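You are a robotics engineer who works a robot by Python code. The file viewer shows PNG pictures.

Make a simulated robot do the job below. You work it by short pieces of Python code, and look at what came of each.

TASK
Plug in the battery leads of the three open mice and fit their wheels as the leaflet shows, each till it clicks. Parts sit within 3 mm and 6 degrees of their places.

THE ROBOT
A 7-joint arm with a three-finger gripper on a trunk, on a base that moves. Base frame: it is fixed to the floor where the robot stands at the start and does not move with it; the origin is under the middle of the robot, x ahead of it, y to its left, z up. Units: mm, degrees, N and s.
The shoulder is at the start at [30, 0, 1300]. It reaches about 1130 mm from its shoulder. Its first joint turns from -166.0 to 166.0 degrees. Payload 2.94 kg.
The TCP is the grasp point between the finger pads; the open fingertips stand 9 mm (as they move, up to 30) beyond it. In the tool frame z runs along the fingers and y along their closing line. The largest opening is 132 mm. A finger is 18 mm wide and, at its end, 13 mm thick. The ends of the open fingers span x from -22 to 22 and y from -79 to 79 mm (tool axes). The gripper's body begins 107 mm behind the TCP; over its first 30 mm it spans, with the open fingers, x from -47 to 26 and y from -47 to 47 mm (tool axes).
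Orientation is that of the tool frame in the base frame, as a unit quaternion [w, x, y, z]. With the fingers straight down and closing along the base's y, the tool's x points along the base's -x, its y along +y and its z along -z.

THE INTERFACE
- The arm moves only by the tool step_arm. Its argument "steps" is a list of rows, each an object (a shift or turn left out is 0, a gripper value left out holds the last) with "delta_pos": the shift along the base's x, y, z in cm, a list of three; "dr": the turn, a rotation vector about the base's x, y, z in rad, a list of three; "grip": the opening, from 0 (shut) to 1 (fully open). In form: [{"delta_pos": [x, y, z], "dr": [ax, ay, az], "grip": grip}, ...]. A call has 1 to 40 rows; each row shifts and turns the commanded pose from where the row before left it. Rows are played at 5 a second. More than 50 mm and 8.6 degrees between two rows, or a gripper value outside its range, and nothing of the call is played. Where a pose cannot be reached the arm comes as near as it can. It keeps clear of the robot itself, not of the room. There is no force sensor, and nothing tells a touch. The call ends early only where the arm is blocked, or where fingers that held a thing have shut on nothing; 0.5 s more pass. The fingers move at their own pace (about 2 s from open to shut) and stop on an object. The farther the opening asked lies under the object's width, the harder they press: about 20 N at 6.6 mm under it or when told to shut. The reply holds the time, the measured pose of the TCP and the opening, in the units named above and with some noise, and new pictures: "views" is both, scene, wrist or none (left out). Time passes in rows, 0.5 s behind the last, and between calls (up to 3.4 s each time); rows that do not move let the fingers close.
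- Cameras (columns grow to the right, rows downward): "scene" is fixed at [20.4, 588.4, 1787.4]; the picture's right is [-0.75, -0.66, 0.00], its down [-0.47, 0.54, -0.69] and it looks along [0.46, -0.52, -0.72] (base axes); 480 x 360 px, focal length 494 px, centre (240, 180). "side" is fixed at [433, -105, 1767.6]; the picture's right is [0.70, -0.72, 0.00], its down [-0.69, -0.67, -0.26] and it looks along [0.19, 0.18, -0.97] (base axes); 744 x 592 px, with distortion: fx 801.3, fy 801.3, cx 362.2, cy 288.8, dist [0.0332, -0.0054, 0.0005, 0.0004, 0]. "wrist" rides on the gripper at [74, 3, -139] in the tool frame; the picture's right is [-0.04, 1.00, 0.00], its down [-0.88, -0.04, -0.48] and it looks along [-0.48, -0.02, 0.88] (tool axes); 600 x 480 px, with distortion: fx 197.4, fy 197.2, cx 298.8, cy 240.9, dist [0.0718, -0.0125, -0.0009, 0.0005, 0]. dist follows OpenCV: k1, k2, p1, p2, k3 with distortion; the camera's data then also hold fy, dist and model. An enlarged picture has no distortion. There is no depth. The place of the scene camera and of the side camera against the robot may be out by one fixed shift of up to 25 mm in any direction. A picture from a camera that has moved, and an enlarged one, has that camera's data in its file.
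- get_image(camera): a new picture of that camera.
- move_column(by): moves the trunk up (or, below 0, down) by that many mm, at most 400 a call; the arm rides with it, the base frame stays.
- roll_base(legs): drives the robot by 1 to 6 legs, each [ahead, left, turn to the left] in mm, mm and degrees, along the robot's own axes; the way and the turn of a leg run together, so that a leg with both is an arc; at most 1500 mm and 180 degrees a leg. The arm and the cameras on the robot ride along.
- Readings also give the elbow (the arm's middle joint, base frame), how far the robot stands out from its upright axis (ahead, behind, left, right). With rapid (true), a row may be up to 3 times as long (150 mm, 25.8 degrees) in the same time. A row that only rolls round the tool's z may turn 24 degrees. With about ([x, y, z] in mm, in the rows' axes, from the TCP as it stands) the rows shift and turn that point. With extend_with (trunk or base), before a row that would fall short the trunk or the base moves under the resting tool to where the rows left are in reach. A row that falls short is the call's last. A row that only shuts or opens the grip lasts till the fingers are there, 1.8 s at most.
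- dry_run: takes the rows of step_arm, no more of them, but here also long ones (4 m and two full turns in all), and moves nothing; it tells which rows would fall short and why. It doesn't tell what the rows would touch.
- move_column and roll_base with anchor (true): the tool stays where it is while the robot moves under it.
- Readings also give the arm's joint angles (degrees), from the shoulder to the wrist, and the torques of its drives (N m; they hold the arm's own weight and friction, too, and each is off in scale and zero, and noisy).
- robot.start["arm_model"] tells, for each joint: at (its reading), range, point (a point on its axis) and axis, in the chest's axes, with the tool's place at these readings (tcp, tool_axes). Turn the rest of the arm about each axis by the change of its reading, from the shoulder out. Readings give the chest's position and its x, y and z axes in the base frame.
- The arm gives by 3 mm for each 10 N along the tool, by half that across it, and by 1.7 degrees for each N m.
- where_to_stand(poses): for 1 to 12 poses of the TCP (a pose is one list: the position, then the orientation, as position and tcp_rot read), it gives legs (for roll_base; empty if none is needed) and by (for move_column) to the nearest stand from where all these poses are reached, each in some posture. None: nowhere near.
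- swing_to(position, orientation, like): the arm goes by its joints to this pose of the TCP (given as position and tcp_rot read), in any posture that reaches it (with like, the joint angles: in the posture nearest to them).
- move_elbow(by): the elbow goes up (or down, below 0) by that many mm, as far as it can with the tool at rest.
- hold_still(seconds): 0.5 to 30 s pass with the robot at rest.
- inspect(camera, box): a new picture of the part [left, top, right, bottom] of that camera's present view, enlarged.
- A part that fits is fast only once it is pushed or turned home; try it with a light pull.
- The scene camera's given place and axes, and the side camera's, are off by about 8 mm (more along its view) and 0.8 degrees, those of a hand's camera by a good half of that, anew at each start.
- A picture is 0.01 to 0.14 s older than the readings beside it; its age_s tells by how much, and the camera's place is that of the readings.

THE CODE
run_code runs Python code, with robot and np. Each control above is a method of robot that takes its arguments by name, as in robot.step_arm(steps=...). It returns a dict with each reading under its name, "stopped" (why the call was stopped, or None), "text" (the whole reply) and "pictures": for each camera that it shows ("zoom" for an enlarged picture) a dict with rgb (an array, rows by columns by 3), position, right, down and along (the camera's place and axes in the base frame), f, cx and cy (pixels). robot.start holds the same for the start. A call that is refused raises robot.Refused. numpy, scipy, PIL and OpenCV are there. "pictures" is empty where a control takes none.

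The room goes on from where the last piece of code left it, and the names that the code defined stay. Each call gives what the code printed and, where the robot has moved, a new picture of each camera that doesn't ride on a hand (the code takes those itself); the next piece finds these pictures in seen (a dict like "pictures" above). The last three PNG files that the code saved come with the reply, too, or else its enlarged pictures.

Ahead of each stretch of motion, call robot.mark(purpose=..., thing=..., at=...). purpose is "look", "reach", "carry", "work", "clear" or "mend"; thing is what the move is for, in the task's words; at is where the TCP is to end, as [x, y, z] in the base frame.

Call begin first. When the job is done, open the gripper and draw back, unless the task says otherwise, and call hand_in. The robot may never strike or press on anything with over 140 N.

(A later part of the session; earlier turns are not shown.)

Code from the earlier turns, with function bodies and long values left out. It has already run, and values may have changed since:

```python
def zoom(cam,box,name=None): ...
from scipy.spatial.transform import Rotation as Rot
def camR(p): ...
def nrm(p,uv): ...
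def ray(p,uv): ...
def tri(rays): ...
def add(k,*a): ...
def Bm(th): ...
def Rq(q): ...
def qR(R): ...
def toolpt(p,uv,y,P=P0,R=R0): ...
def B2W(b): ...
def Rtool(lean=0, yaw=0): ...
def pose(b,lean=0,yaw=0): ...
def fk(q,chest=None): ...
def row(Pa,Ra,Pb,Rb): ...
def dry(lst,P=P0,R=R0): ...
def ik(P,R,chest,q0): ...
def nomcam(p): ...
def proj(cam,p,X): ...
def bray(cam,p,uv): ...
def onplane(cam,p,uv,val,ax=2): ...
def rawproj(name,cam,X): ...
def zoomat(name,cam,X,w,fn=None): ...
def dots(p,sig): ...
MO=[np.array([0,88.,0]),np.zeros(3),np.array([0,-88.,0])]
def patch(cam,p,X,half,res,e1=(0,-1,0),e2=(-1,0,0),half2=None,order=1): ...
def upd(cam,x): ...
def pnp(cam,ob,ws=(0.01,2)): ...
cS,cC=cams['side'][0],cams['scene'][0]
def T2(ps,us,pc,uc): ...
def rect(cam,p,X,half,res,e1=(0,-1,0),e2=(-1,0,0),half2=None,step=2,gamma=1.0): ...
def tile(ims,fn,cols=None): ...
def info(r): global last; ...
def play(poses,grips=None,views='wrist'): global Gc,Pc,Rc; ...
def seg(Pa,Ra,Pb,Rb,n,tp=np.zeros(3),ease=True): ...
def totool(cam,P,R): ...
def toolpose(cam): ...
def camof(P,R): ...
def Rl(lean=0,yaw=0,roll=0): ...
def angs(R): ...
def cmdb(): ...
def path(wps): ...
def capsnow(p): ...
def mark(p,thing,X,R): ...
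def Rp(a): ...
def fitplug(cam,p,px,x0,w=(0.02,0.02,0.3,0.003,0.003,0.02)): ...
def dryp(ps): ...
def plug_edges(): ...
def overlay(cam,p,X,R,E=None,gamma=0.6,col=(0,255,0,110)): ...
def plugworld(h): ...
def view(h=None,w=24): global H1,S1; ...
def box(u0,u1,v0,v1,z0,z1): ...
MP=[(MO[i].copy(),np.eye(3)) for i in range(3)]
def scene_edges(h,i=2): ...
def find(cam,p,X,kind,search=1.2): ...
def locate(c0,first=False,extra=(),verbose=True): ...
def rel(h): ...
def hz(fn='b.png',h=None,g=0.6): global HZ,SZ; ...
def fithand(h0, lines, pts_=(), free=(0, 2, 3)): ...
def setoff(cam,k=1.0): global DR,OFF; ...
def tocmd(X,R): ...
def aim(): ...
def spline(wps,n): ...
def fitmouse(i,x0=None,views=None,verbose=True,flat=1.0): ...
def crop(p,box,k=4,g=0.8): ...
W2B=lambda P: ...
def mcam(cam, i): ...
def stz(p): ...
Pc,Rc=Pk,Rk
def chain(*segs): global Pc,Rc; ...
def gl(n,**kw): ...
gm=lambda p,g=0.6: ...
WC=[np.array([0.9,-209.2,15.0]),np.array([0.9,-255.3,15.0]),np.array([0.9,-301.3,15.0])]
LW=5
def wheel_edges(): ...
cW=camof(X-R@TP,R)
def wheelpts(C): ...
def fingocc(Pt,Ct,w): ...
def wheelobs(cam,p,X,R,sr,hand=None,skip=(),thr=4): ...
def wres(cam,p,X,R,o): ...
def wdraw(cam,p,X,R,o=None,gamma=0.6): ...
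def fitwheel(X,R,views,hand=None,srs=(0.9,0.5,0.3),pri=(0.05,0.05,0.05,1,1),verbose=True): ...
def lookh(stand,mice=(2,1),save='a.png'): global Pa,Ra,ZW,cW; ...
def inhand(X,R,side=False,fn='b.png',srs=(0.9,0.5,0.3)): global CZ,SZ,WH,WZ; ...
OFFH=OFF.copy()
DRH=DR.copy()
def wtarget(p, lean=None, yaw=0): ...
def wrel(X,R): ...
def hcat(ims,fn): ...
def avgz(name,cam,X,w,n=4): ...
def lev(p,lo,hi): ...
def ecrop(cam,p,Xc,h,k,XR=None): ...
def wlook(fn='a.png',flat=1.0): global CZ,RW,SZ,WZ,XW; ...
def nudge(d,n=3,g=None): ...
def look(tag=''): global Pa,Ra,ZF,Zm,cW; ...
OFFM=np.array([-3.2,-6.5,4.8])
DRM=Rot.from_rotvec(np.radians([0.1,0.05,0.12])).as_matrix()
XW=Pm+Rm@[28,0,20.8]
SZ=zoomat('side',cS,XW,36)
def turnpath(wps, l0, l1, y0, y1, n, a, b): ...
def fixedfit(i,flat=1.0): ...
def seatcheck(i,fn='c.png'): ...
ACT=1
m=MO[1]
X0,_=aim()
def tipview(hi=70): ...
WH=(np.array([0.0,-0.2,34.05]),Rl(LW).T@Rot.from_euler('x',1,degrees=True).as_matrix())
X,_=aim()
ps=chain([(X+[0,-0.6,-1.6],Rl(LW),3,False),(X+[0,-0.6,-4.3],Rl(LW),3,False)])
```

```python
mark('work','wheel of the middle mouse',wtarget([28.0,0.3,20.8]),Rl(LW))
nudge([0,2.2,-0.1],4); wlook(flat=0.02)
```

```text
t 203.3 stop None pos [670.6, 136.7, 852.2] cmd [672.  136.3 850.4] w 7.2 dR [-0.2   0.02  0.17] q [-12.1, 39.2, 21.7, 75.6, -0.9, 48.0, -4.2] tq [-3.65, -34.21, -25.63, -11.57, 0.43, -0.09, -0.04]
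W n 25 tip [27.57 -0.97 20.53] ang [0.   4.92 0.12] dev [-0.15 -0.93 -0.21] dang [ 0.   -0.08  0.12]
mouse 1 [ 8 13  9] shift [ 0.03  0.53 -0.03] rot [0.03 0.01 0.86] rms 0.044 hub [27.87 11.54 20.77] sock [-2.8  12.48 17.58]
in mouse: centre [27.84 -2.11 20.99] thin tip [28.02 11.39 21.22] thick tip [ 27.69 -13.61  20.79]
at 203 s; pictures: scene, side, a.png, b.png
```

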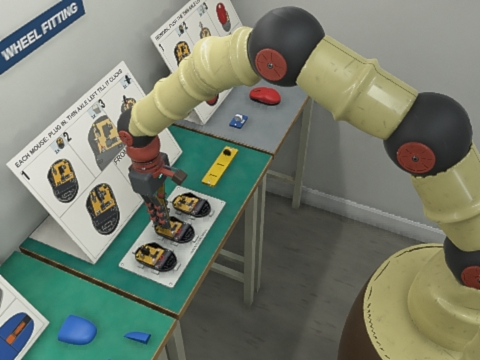

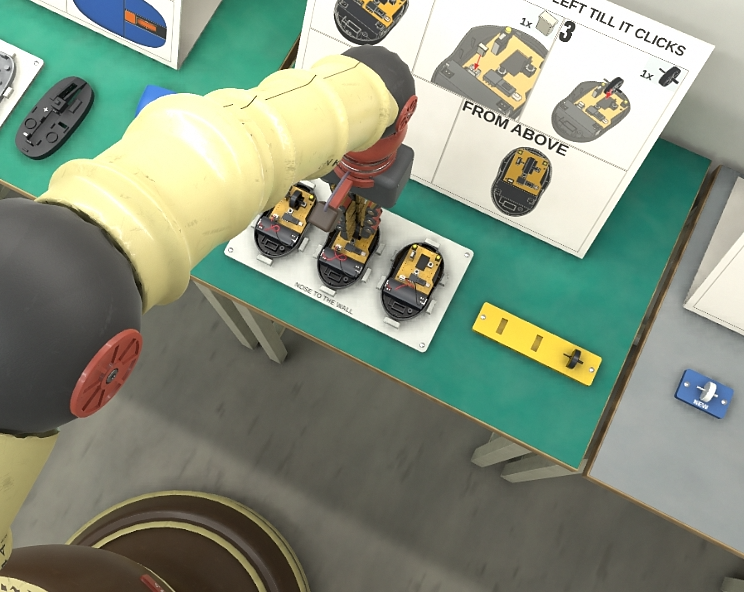

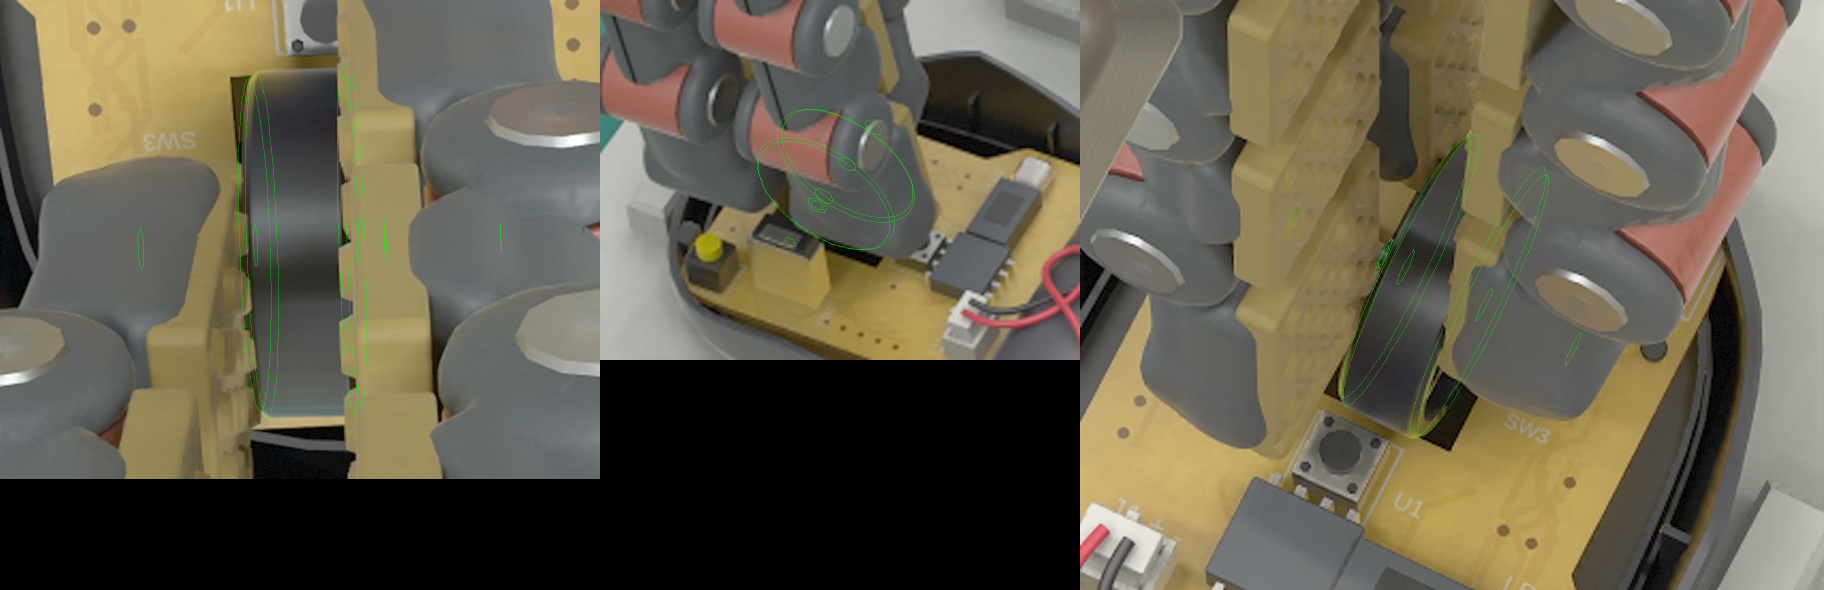

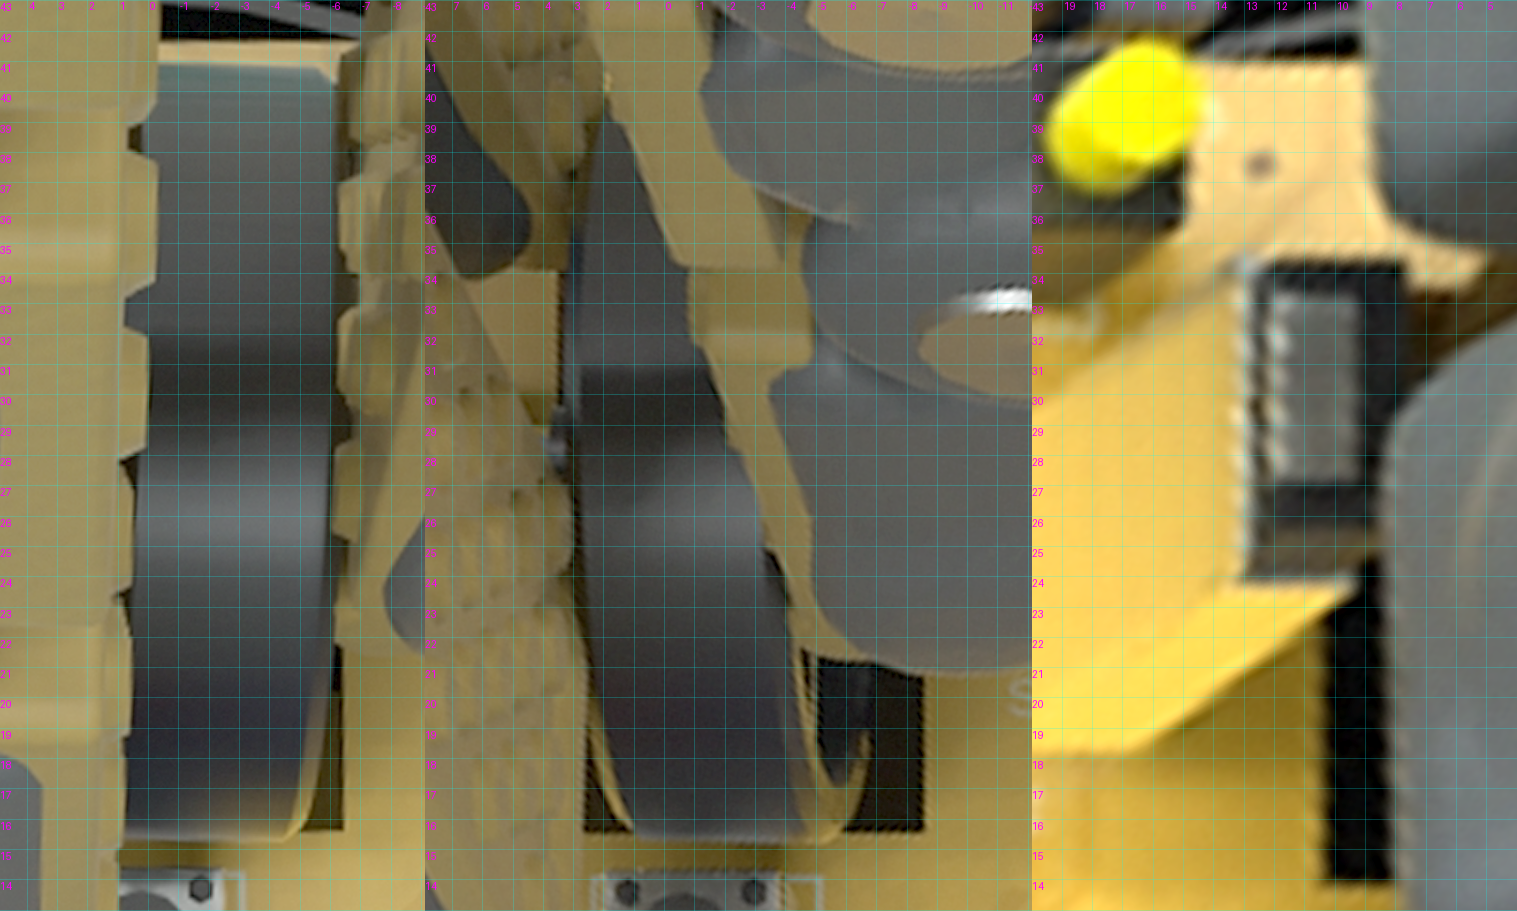

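```python
nudge([0,2.6,-0.4],4); wlook(flat=0.02)
```

```text
t 204.3 stop None pos [671.2, 137.4, 852.3] cmd [671.2 138.7 850. ] w 7.2 dR [-0.3  -0.11  0.18] q [-12.4, 39.1, 21.7, 75.7, -1.0, 47.9, -3.9] tq [-5.17, -34.67, -25.16, -11.18, 0.79, -0.07, 0.03]
W n 25 tip [27.56  1.24 20.89] ang [-0.08  4.83  0.13] dev [-0.15 -1.32  0.55] dang [-0.08 -0.17  0.13]
mouse 1 [ 8 13  7] shift [-0.09  0.64  0.54] rot [-0.27 -0.25  0.89] rms 0.051 hub [27.65 11.77 21.42] sock [-3.01 12.68 18.07]
in mouse: centre [28.09 -0.13 20.65] thin tip [28.26 13.37 20.93] thick tip [ 27.94 -11.63  20.4 ]
at 204 s; pictures: scene, side, a.png, b.png
```

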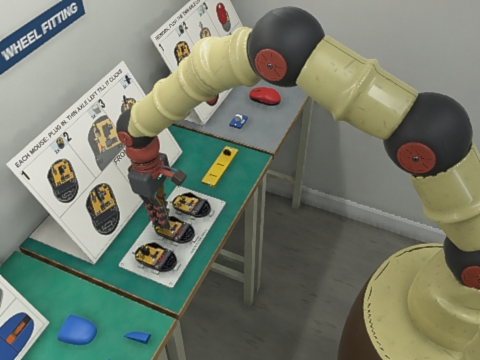

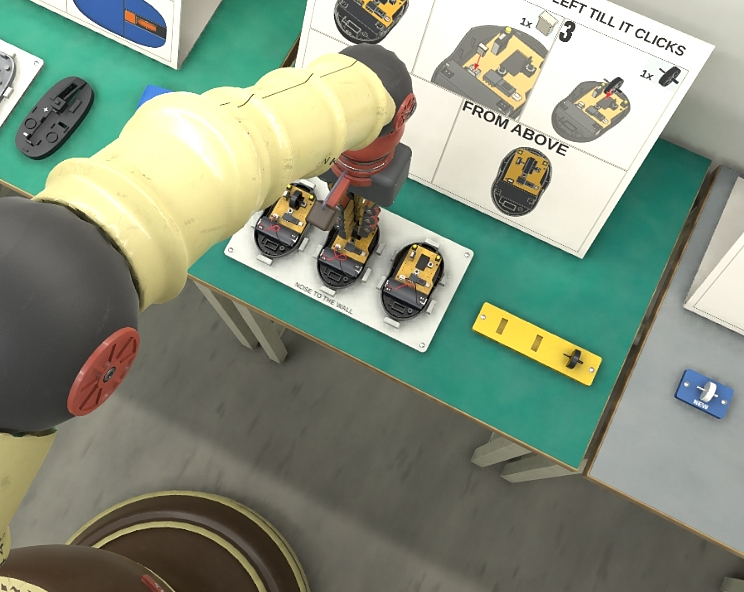

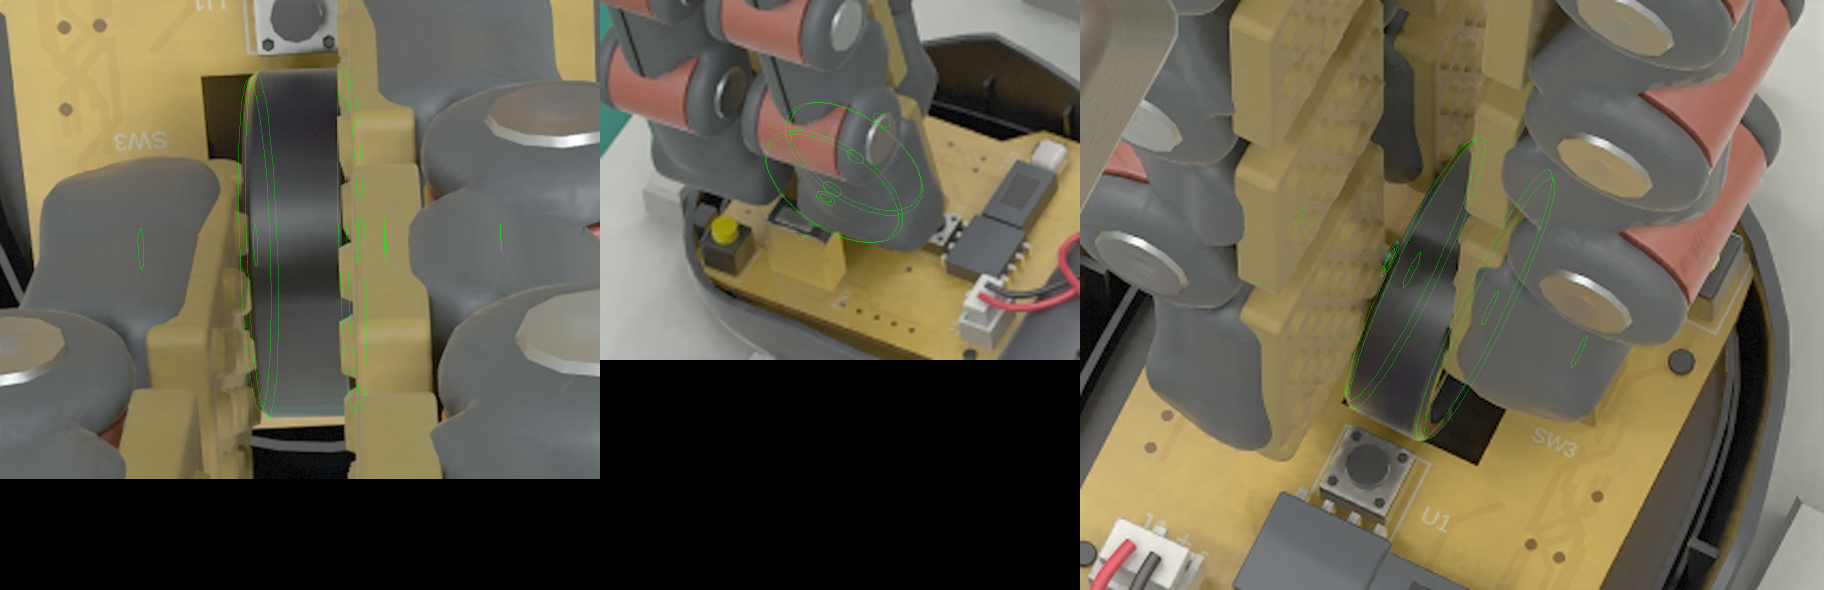

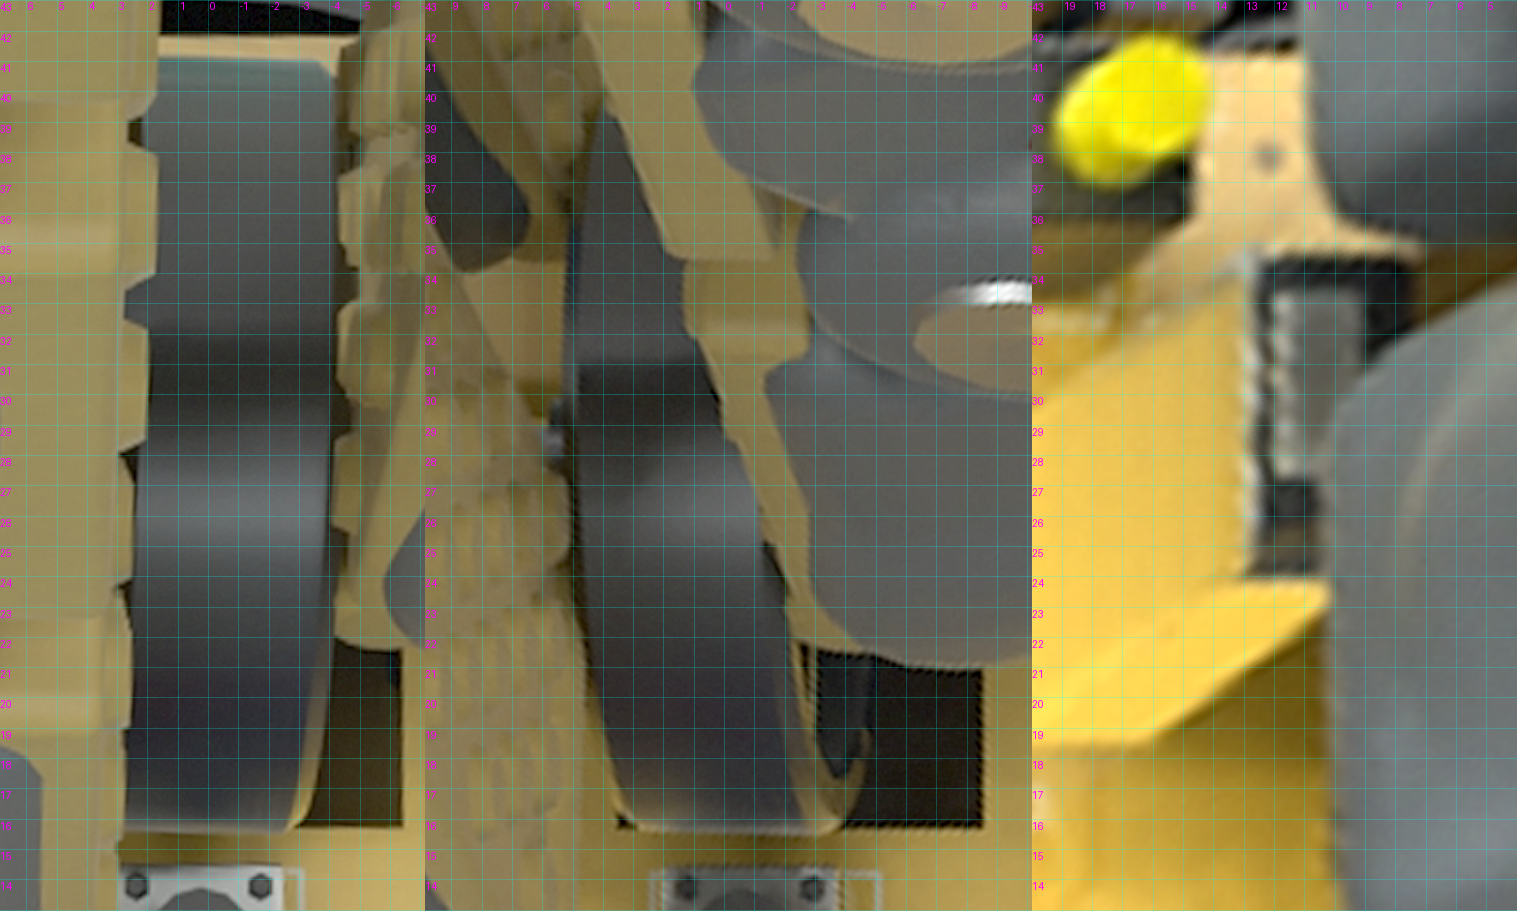

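```python
nudge([0,2.0,-1.2],3); wlook(flat=0.02)
```

```text
t 205.2 stop None pos [671.2, 137.8, 852.0] cmd [670.6 140.7 848.8] w 7.2 dR [-0.49 -0.37  0.19] q [-12.6, 39.2, 21.7, 75.6, -1.4, 47.9, -3.5] tq [-8.2, -32.18, -23.58, -10.8, 1.71, 0.11, -0.05]
W n 25 tip [27.74  1.52 20.56] ang [-0.36  4.86  0.24] dev [ 0.03 -3.04  1.43] dang [-0.36 -0.14  0.24]
mouse 1 [ 8 13  7] shift [-0.01  0.47  0.31] rot [-0.4  -0.08  1.52] rms 0.052 hub [27.67 11.96 21.08] sock [-3.   12.52 17.83]
in mouse: centre [28.13 -0.04 20.64] thin tip [28.43 13.45 20.89] thick tip [ 27.87 -11.54  20.42]
at 205 s; pictures: scene, side, a.png, b.png
```

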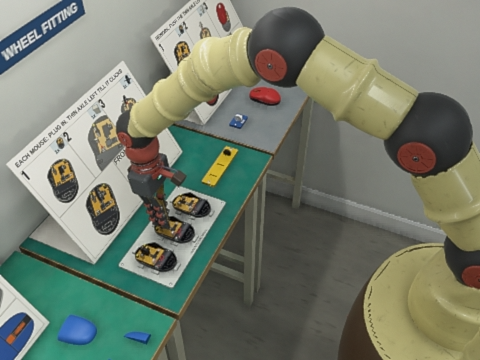

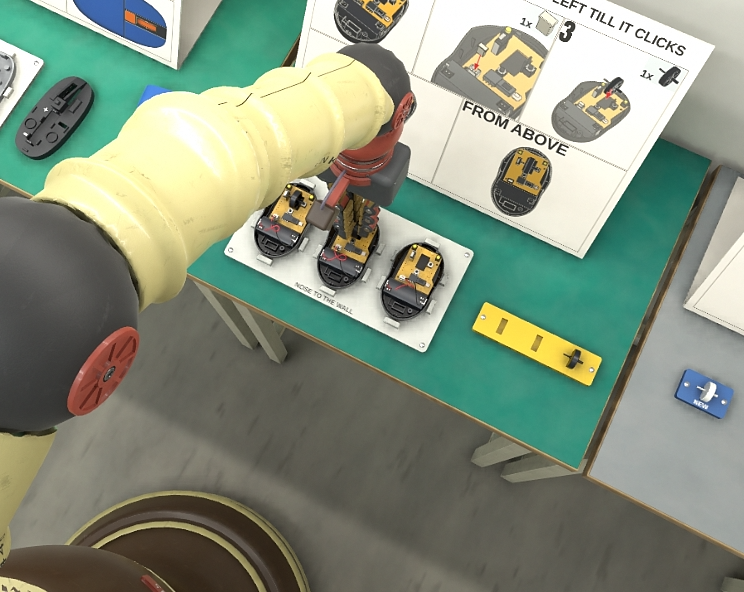

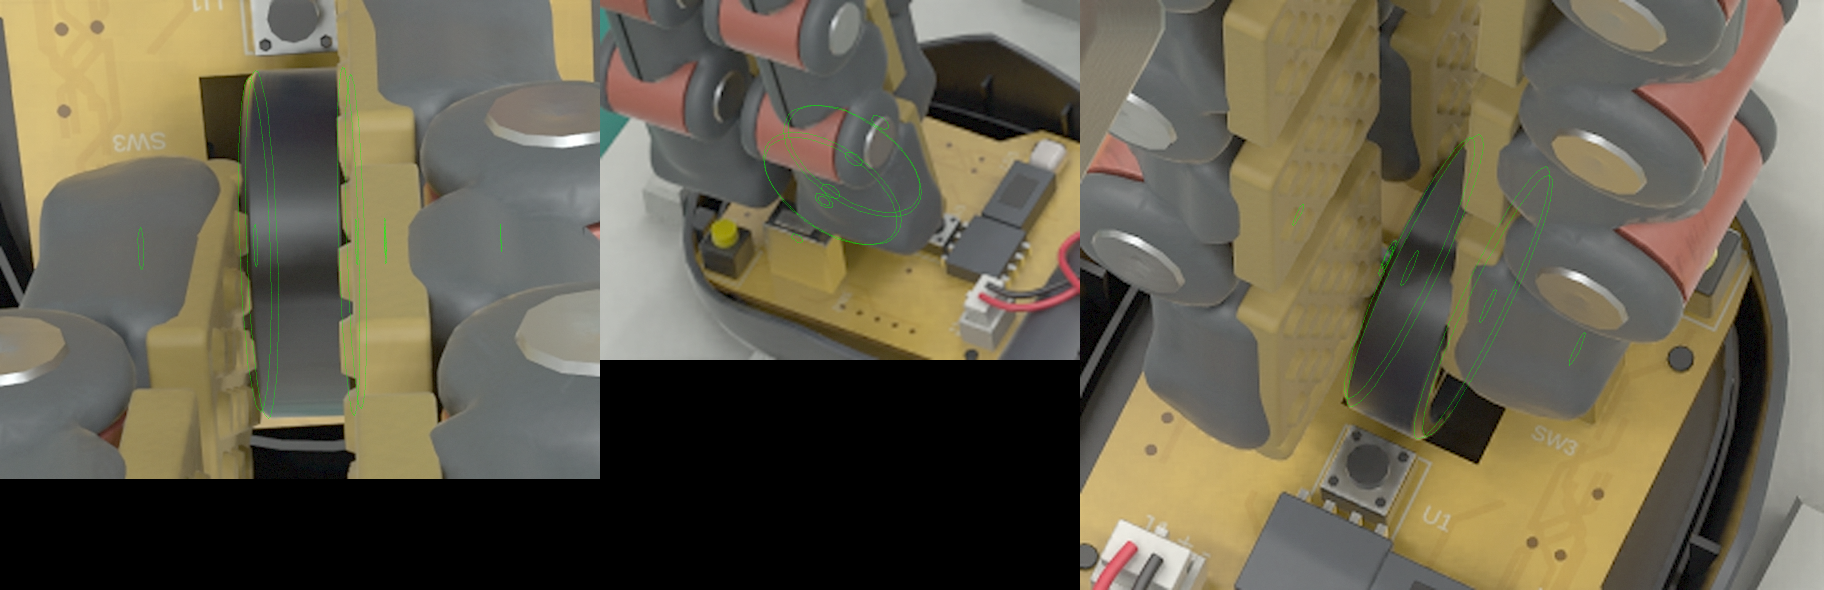

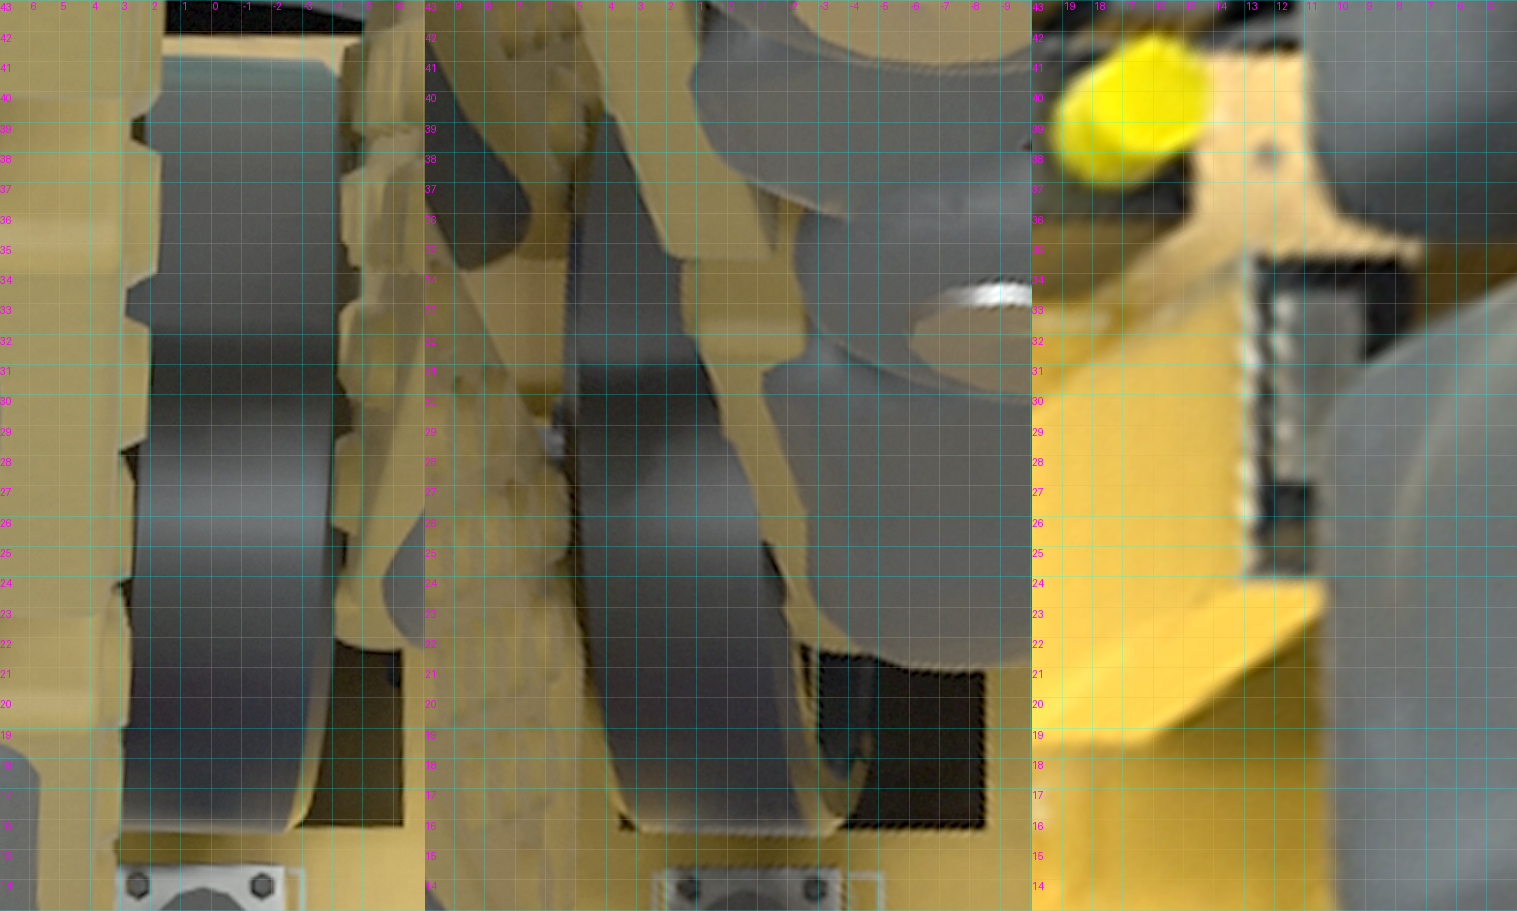

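```python
X,_=aim(); print(X-m)
ps=chain([(m+[27.7,1.4,20.6],Rl(LW),2,False),(m+[27.7,-0.2,21.2],Rl(LW),3,False)])
play(ps,views='none'); wlook(flat=0.02)
```

```text
[27.71  4.56 19.14]
t 206.5 stop None pos [669.9, 136.3, 853.3] cmd [672.  136.1 850.8] w 7.2 dR [-0.19 -0.09  0.17] q [-12.2, 39.1, 21.7, 75.7, -0.8, 47.9, -4.3] tq [-3.9, -34.98, -24.43, -11.78, 0.43, -0.04, -0.05]
W n 25 tip [27.37 -0.42 20.74] ang [0.01 4.84 0.12] dev [-0.33 -0.22 -0.46] dang [ 0.01 -0.16  0.12]
mouse 1 [ 8 12  7] shift [-0.33 -0.56  0.39] rot [ 0.31 -0.25  0.14] rms 0.058 hub [27.55 10.   21.37] sock [-3.09 11.34 18.05]
in mouse: centre [28.13 -0.02 20.65] thin tip [28.13 13.48 20.82] thick tip [ 28.12 -11.52  20.51]
at 207 s; pictures: scene, side, a.png, b.png
```

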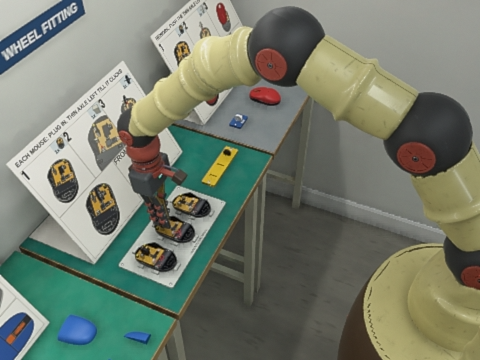

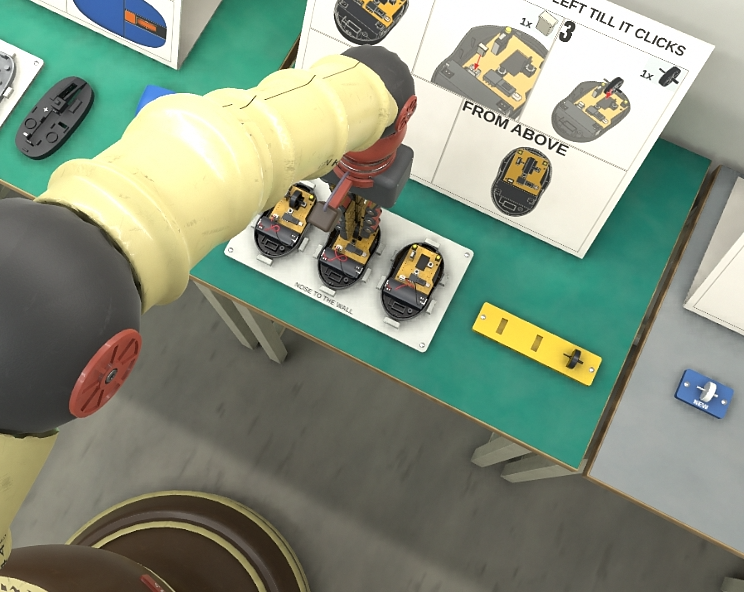

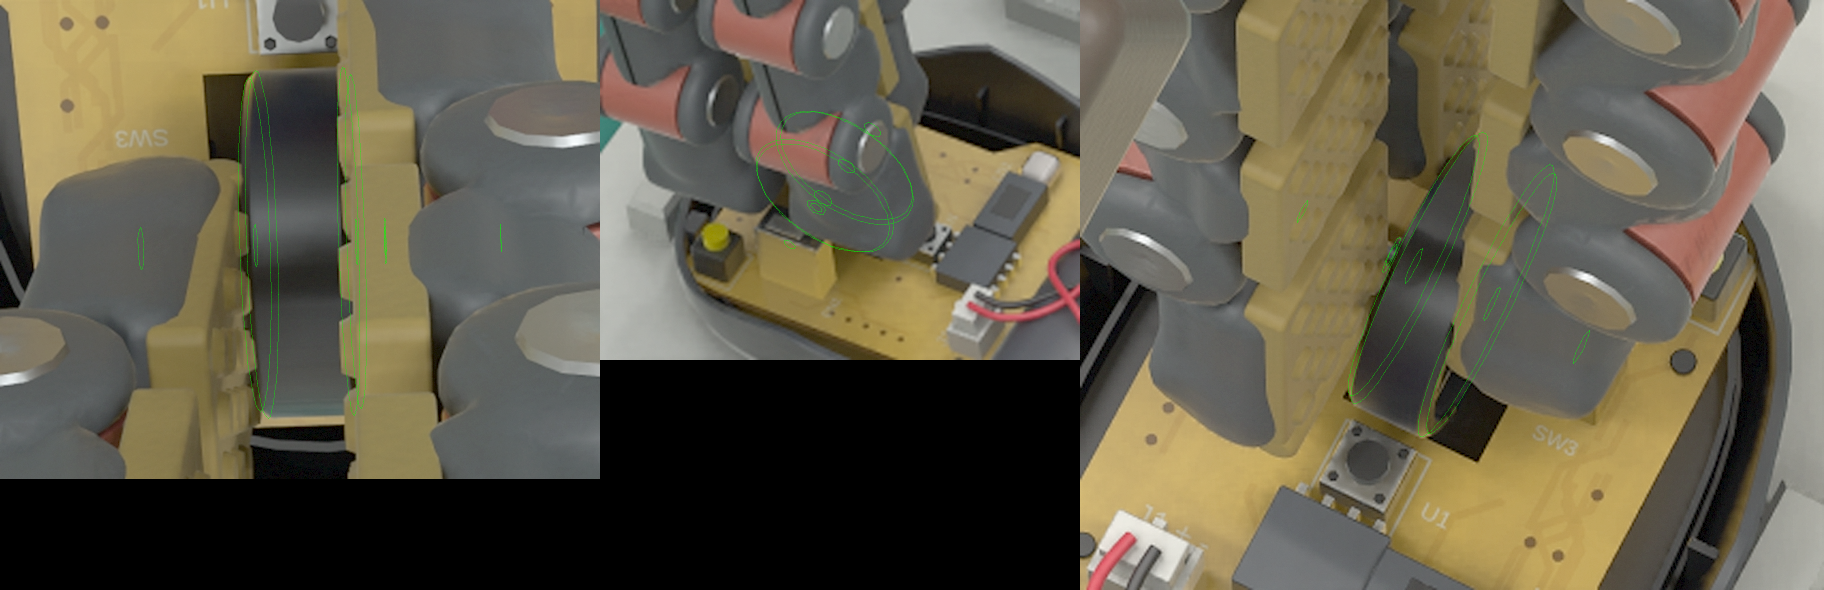

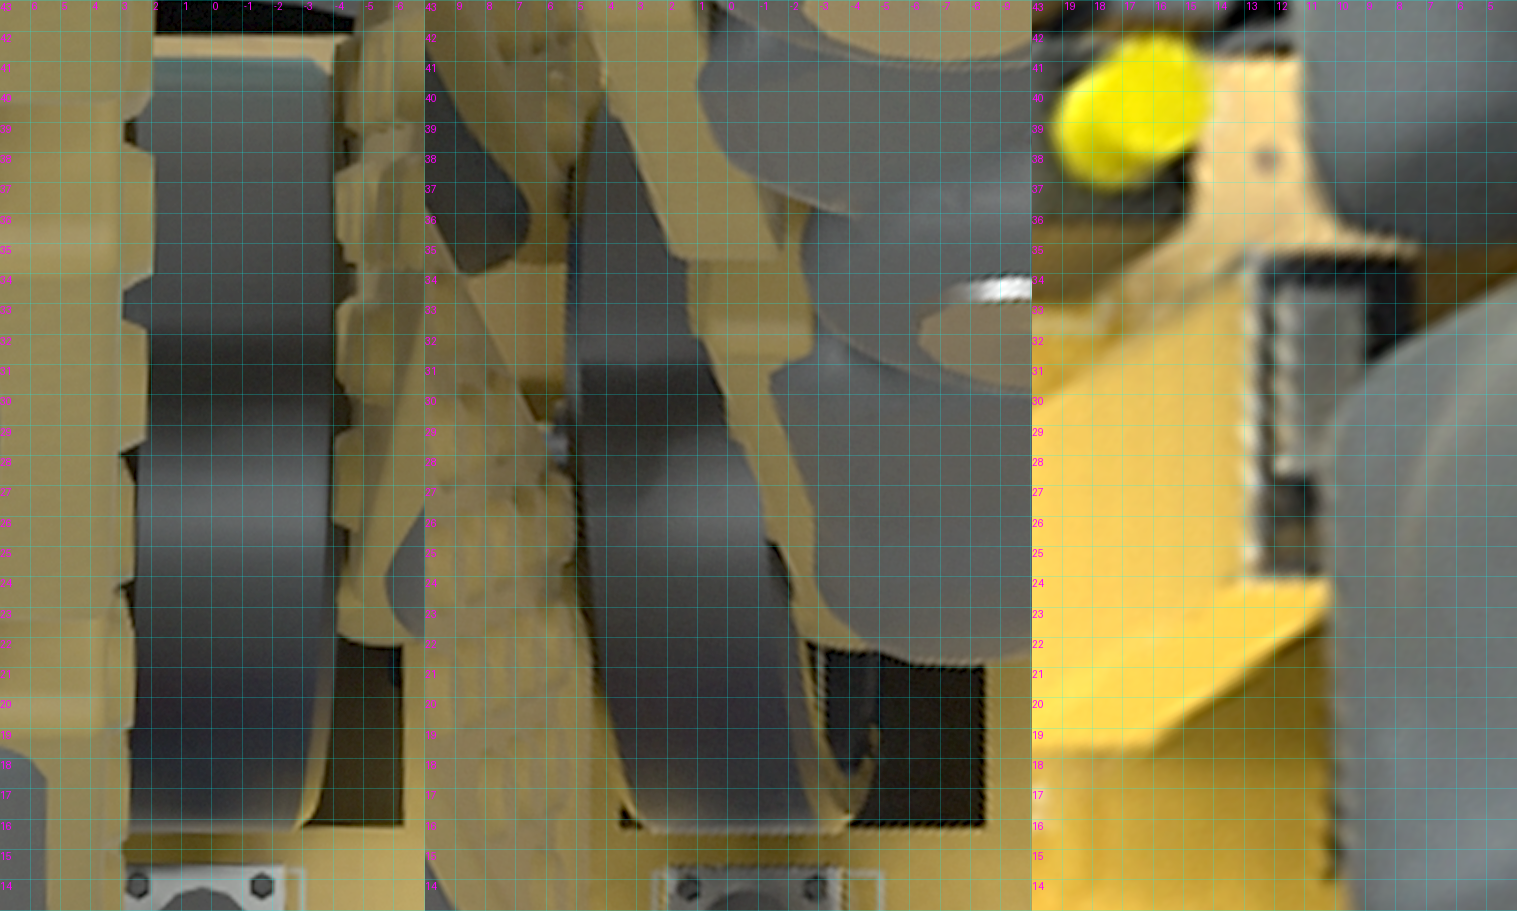

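```python
X,_=aim()
mark('clear','wheel of the middle mouse',X+[0,0.3,11],Rl(LW))
ps=chain([(X+[0.2,0.3,-0.5],Rl(LW),1,False)],2,[(X+[0.2,0.3,10],Rl(LW),3,False)])
Pk,Rk=Pc,Rc
play(ps,gl(len(ps),r0=14),views='none')
OFF=OFFH+[0.2,0.1,-0.3]; DR=DRH.copy(); X,_=aim()
mark('reach','third wheel',WC[2],Rl(LW))
ps=spline([(0.1,X+[-1,-8,14],LW),(0.5,0.5*(X+WC[2])+[0,0,24],LW),(0.87,WC[2]+[0,10,25],LW),(1,WC[2]+[0,0,12],LW)],15)
play(ps,views='none')
fitmouse(1,x0=[-0.2,-0.2,-0.1,0,0,0],views=[(cS,zoomat('side',cS,MO[1]+[15,0,15],110)),(cC,zoomat('scene',cC,MO[1]+[15,0,15],70))])
seatcheck(1); fixedfit(2)
lookh([2],mice=(2,))
```

```text
t 208.5 stop None pos [671.5, 136.2, 862.6] cmd [672.1 136.5 860.8] w 14.2 dR [-0.19 -0.09  0.17] q [-12.2, 38.5, 21.4, 75.7, -0.9, 48.9, -4.1] tq [-4.17, -33.39, -25.11, -12.16, 0.38, -0.03, -0.03]
t 212.5 stop None pos [735.6, -159.6, 860.7] cmd [ 735.  -159.2  857.2] w 14.2 dR [0.03 0.11 0.17] q [11.8, 47.8, 17.1, 63.5, -3.1, 55.4, -27.0] tq [-3.98, -37.88, -26.33, -12.29, 0.17, -0.15, 0.07]
mouse 1 [15 14] shift [-0.08 -0.51 -0.09] rot [ 0.11 -0.03  0.24] rms 0.038 hub [27.86 10.16 20.74] sock [-2.79 11.44 17.53]
mouse 1 [15 14] shift [-0.1  -0.52 -0.08] rot [ 0.06 -0.    0.21] rms 0.04 hub [27.86 10.16 20.73] sock [-2.79 11.45 17.53]
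wheel [27.86 -0.53 20.75] axis [ -0.56 100.    -0.73] n [81, 59] med [np.float64(0.042), np.float64(0.048)]
seat 1 centre [27.96 -0.09 20.83] thin [27.94 13.41 20.72] thick [ 27.99 -11.59  20.93]
mouse 2 [16 15] shift [ 0.27  0.59 -0.1 ] rot [ 0.04 -0.1   0.27] rms 0.044 hub [28.18 11.31 20.76] sock [-2.47 12.56 17.51]
n [37] 11 med 0.019 TP [   1.85 -301.55   28.79] ang [-0.03  4.92  0.07] dev [ 0.86 -0.07  2.09] [-0.02 -0.08  0.07]
at 213 s; pictures: scene, side, c.png, a.png
```

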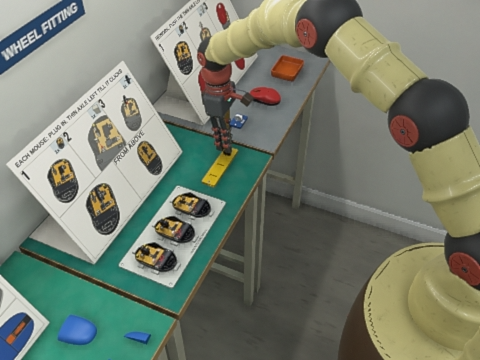

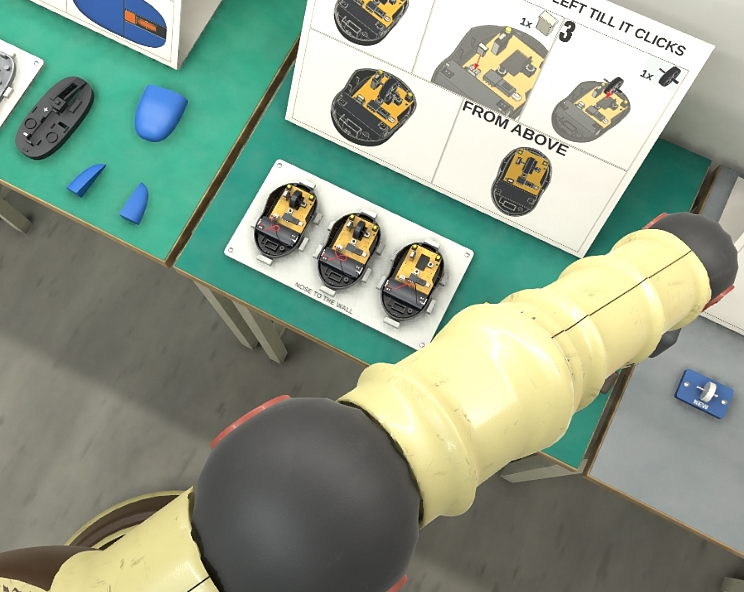

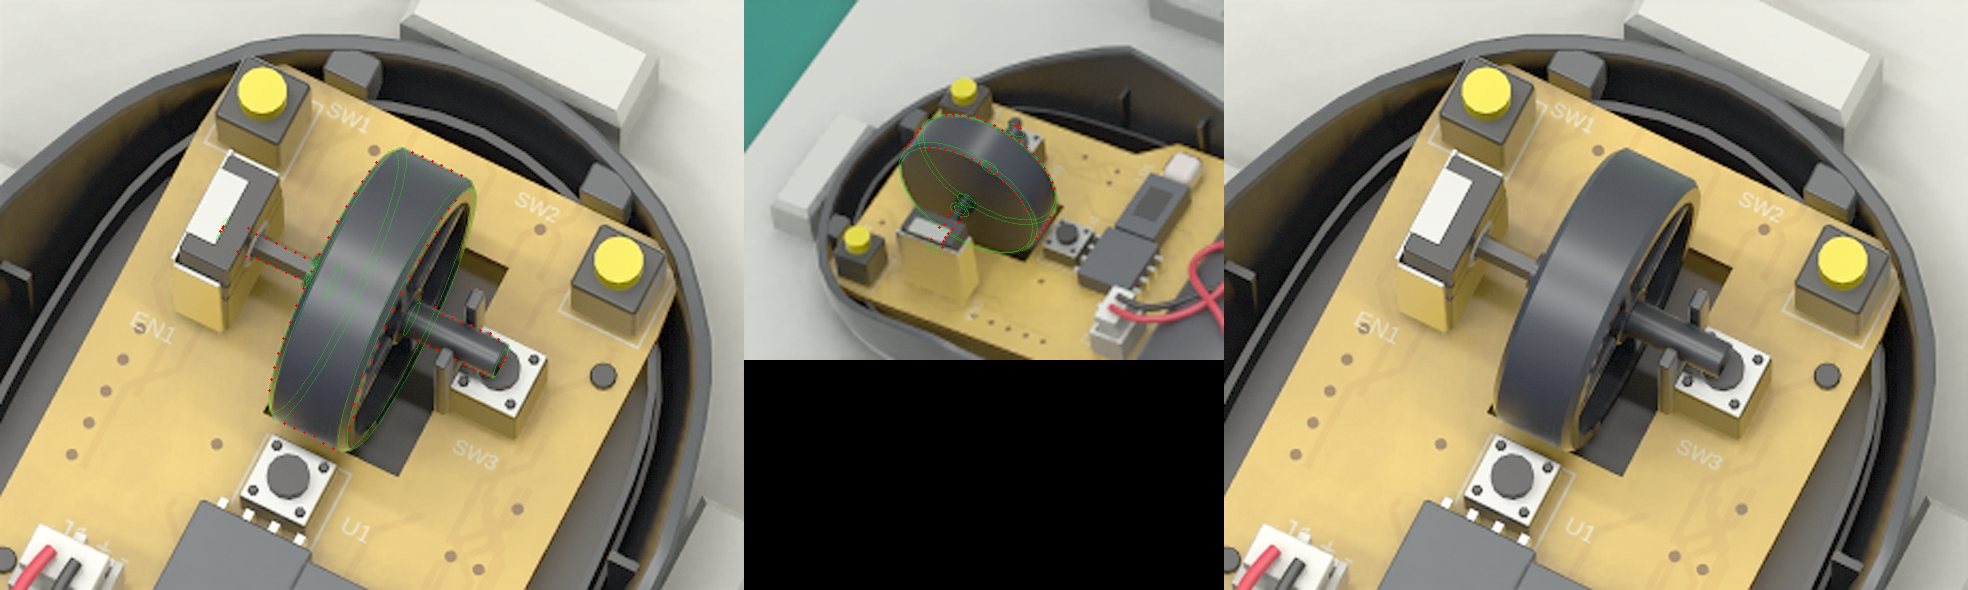

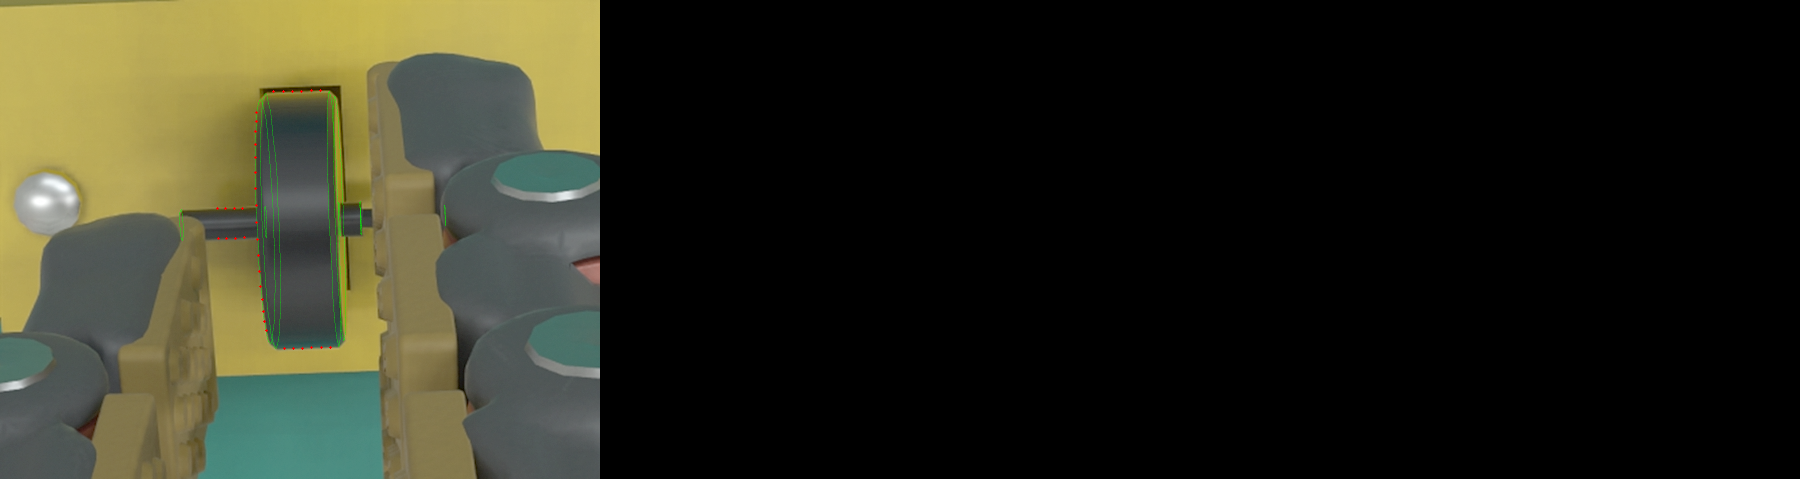

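```python
setoff(cW,0.6)
ps=chain([(WC[2]+[0,0,-0.1],Rl(LW),5)])
play(ps,views='none')
lookh([2],mice=(2,))
print('pre-grasp in hand',Ra.T@(WC[2]-Pa))
```

```text
off [-3.36 -6.99  5.16] [0.24 0.15 0.16]
t 213.8 stop None pos [734.2, -158.5, 847.8] cmd [ 734.5 -159.3  843.9] w 14.2 dR [-0.1   0.15  0.21] q [11.9, 48.7, 17.5, 63.3, -3.1, 54.4, -27.0] tq [-4.51, -37.7, -26.64, -12.84, 0.34, -0.14, 0.04]
n [34] 11 med 0.012 TP [   0.73 -301.52   14.66] ang [0.05 5.   0.07] dev [-0.27 -0.04  0.06] [ 0.05 -0.    0.07]
pre-grasp in hand [ 0.04  0.04 34.44]
at 214 s; pictures: scene, side, a.png
```

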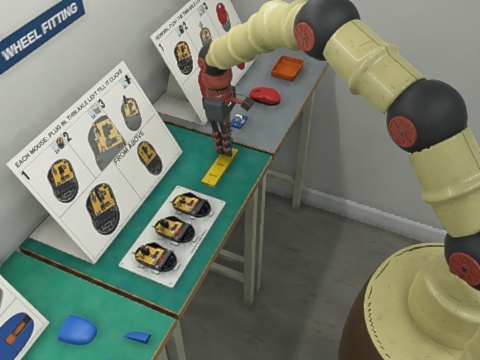

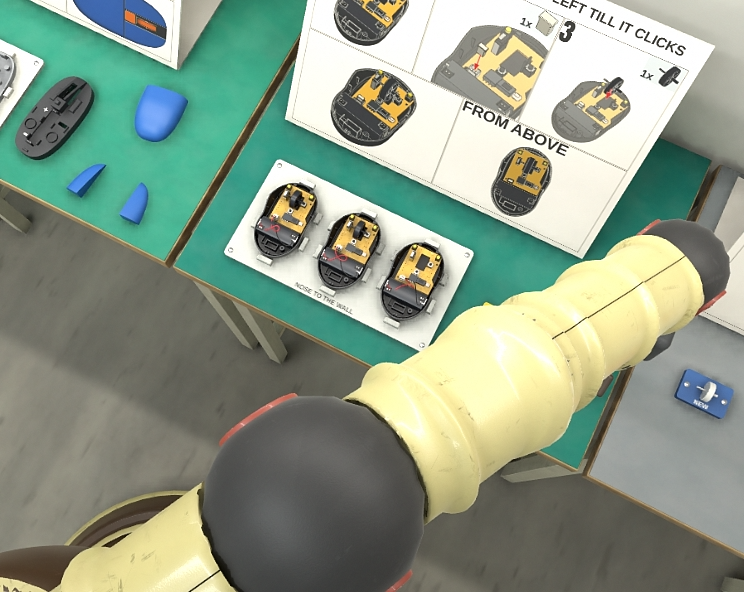

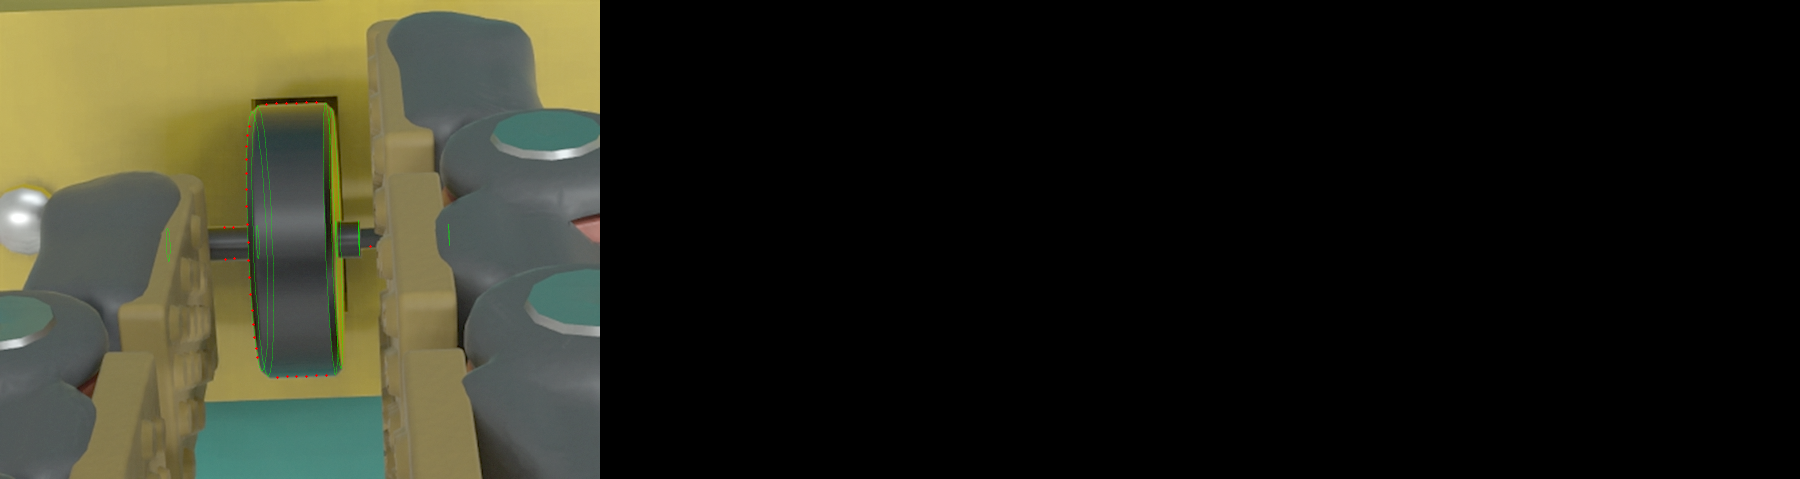

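```python
ps=chain(1); play(ps,[0.5],views='none')
assert 6.5<last['width']<7.6
ACT=2; m=MO[2]
WH=(np.array([0.05,-0.2,34.0]),Rl(LW).T)
OFF=OFFM+[-0.1,-0.4,-0.1]; DR=DRM.copy(); X0,_=aim()
X=wtarget([28.0,-2.8,28.7])
mark('carry','wheel of the right mouse',wtarget([28.0,-3.3,20.8]),Rl(LW))
ps=spline([(0.11,X0+[0,0,10],LW),(0.27,X0+[2,12,34],LW),(0.8,X+[-1,-12,21],LW),(1,X,LW)],17)
play(ps,views='none')
wlook('c.png'); tipview()
```

```text
t 214.7 stop None pos [734.7, -158.1, 847.9] cmd [ 734.5 -159.3  843.9] w 7.6 dR [-0.1   0.15  0.21] q [11.8, 48.8, 17.4, 63.2, -3.1, 54.6, -26.9] tq [-4.09, -37.92, -27.08, -12.83, 0.35, -0.03, -0.08]
Traceback (most recent call last):
  File "code178", line 2, in <module>
    assert 6.5<last['width']<7.6
           ^^^^^^^^^^^^^^^^^^^^^
AssertionError
at 215 s; pictures: scene, side
```

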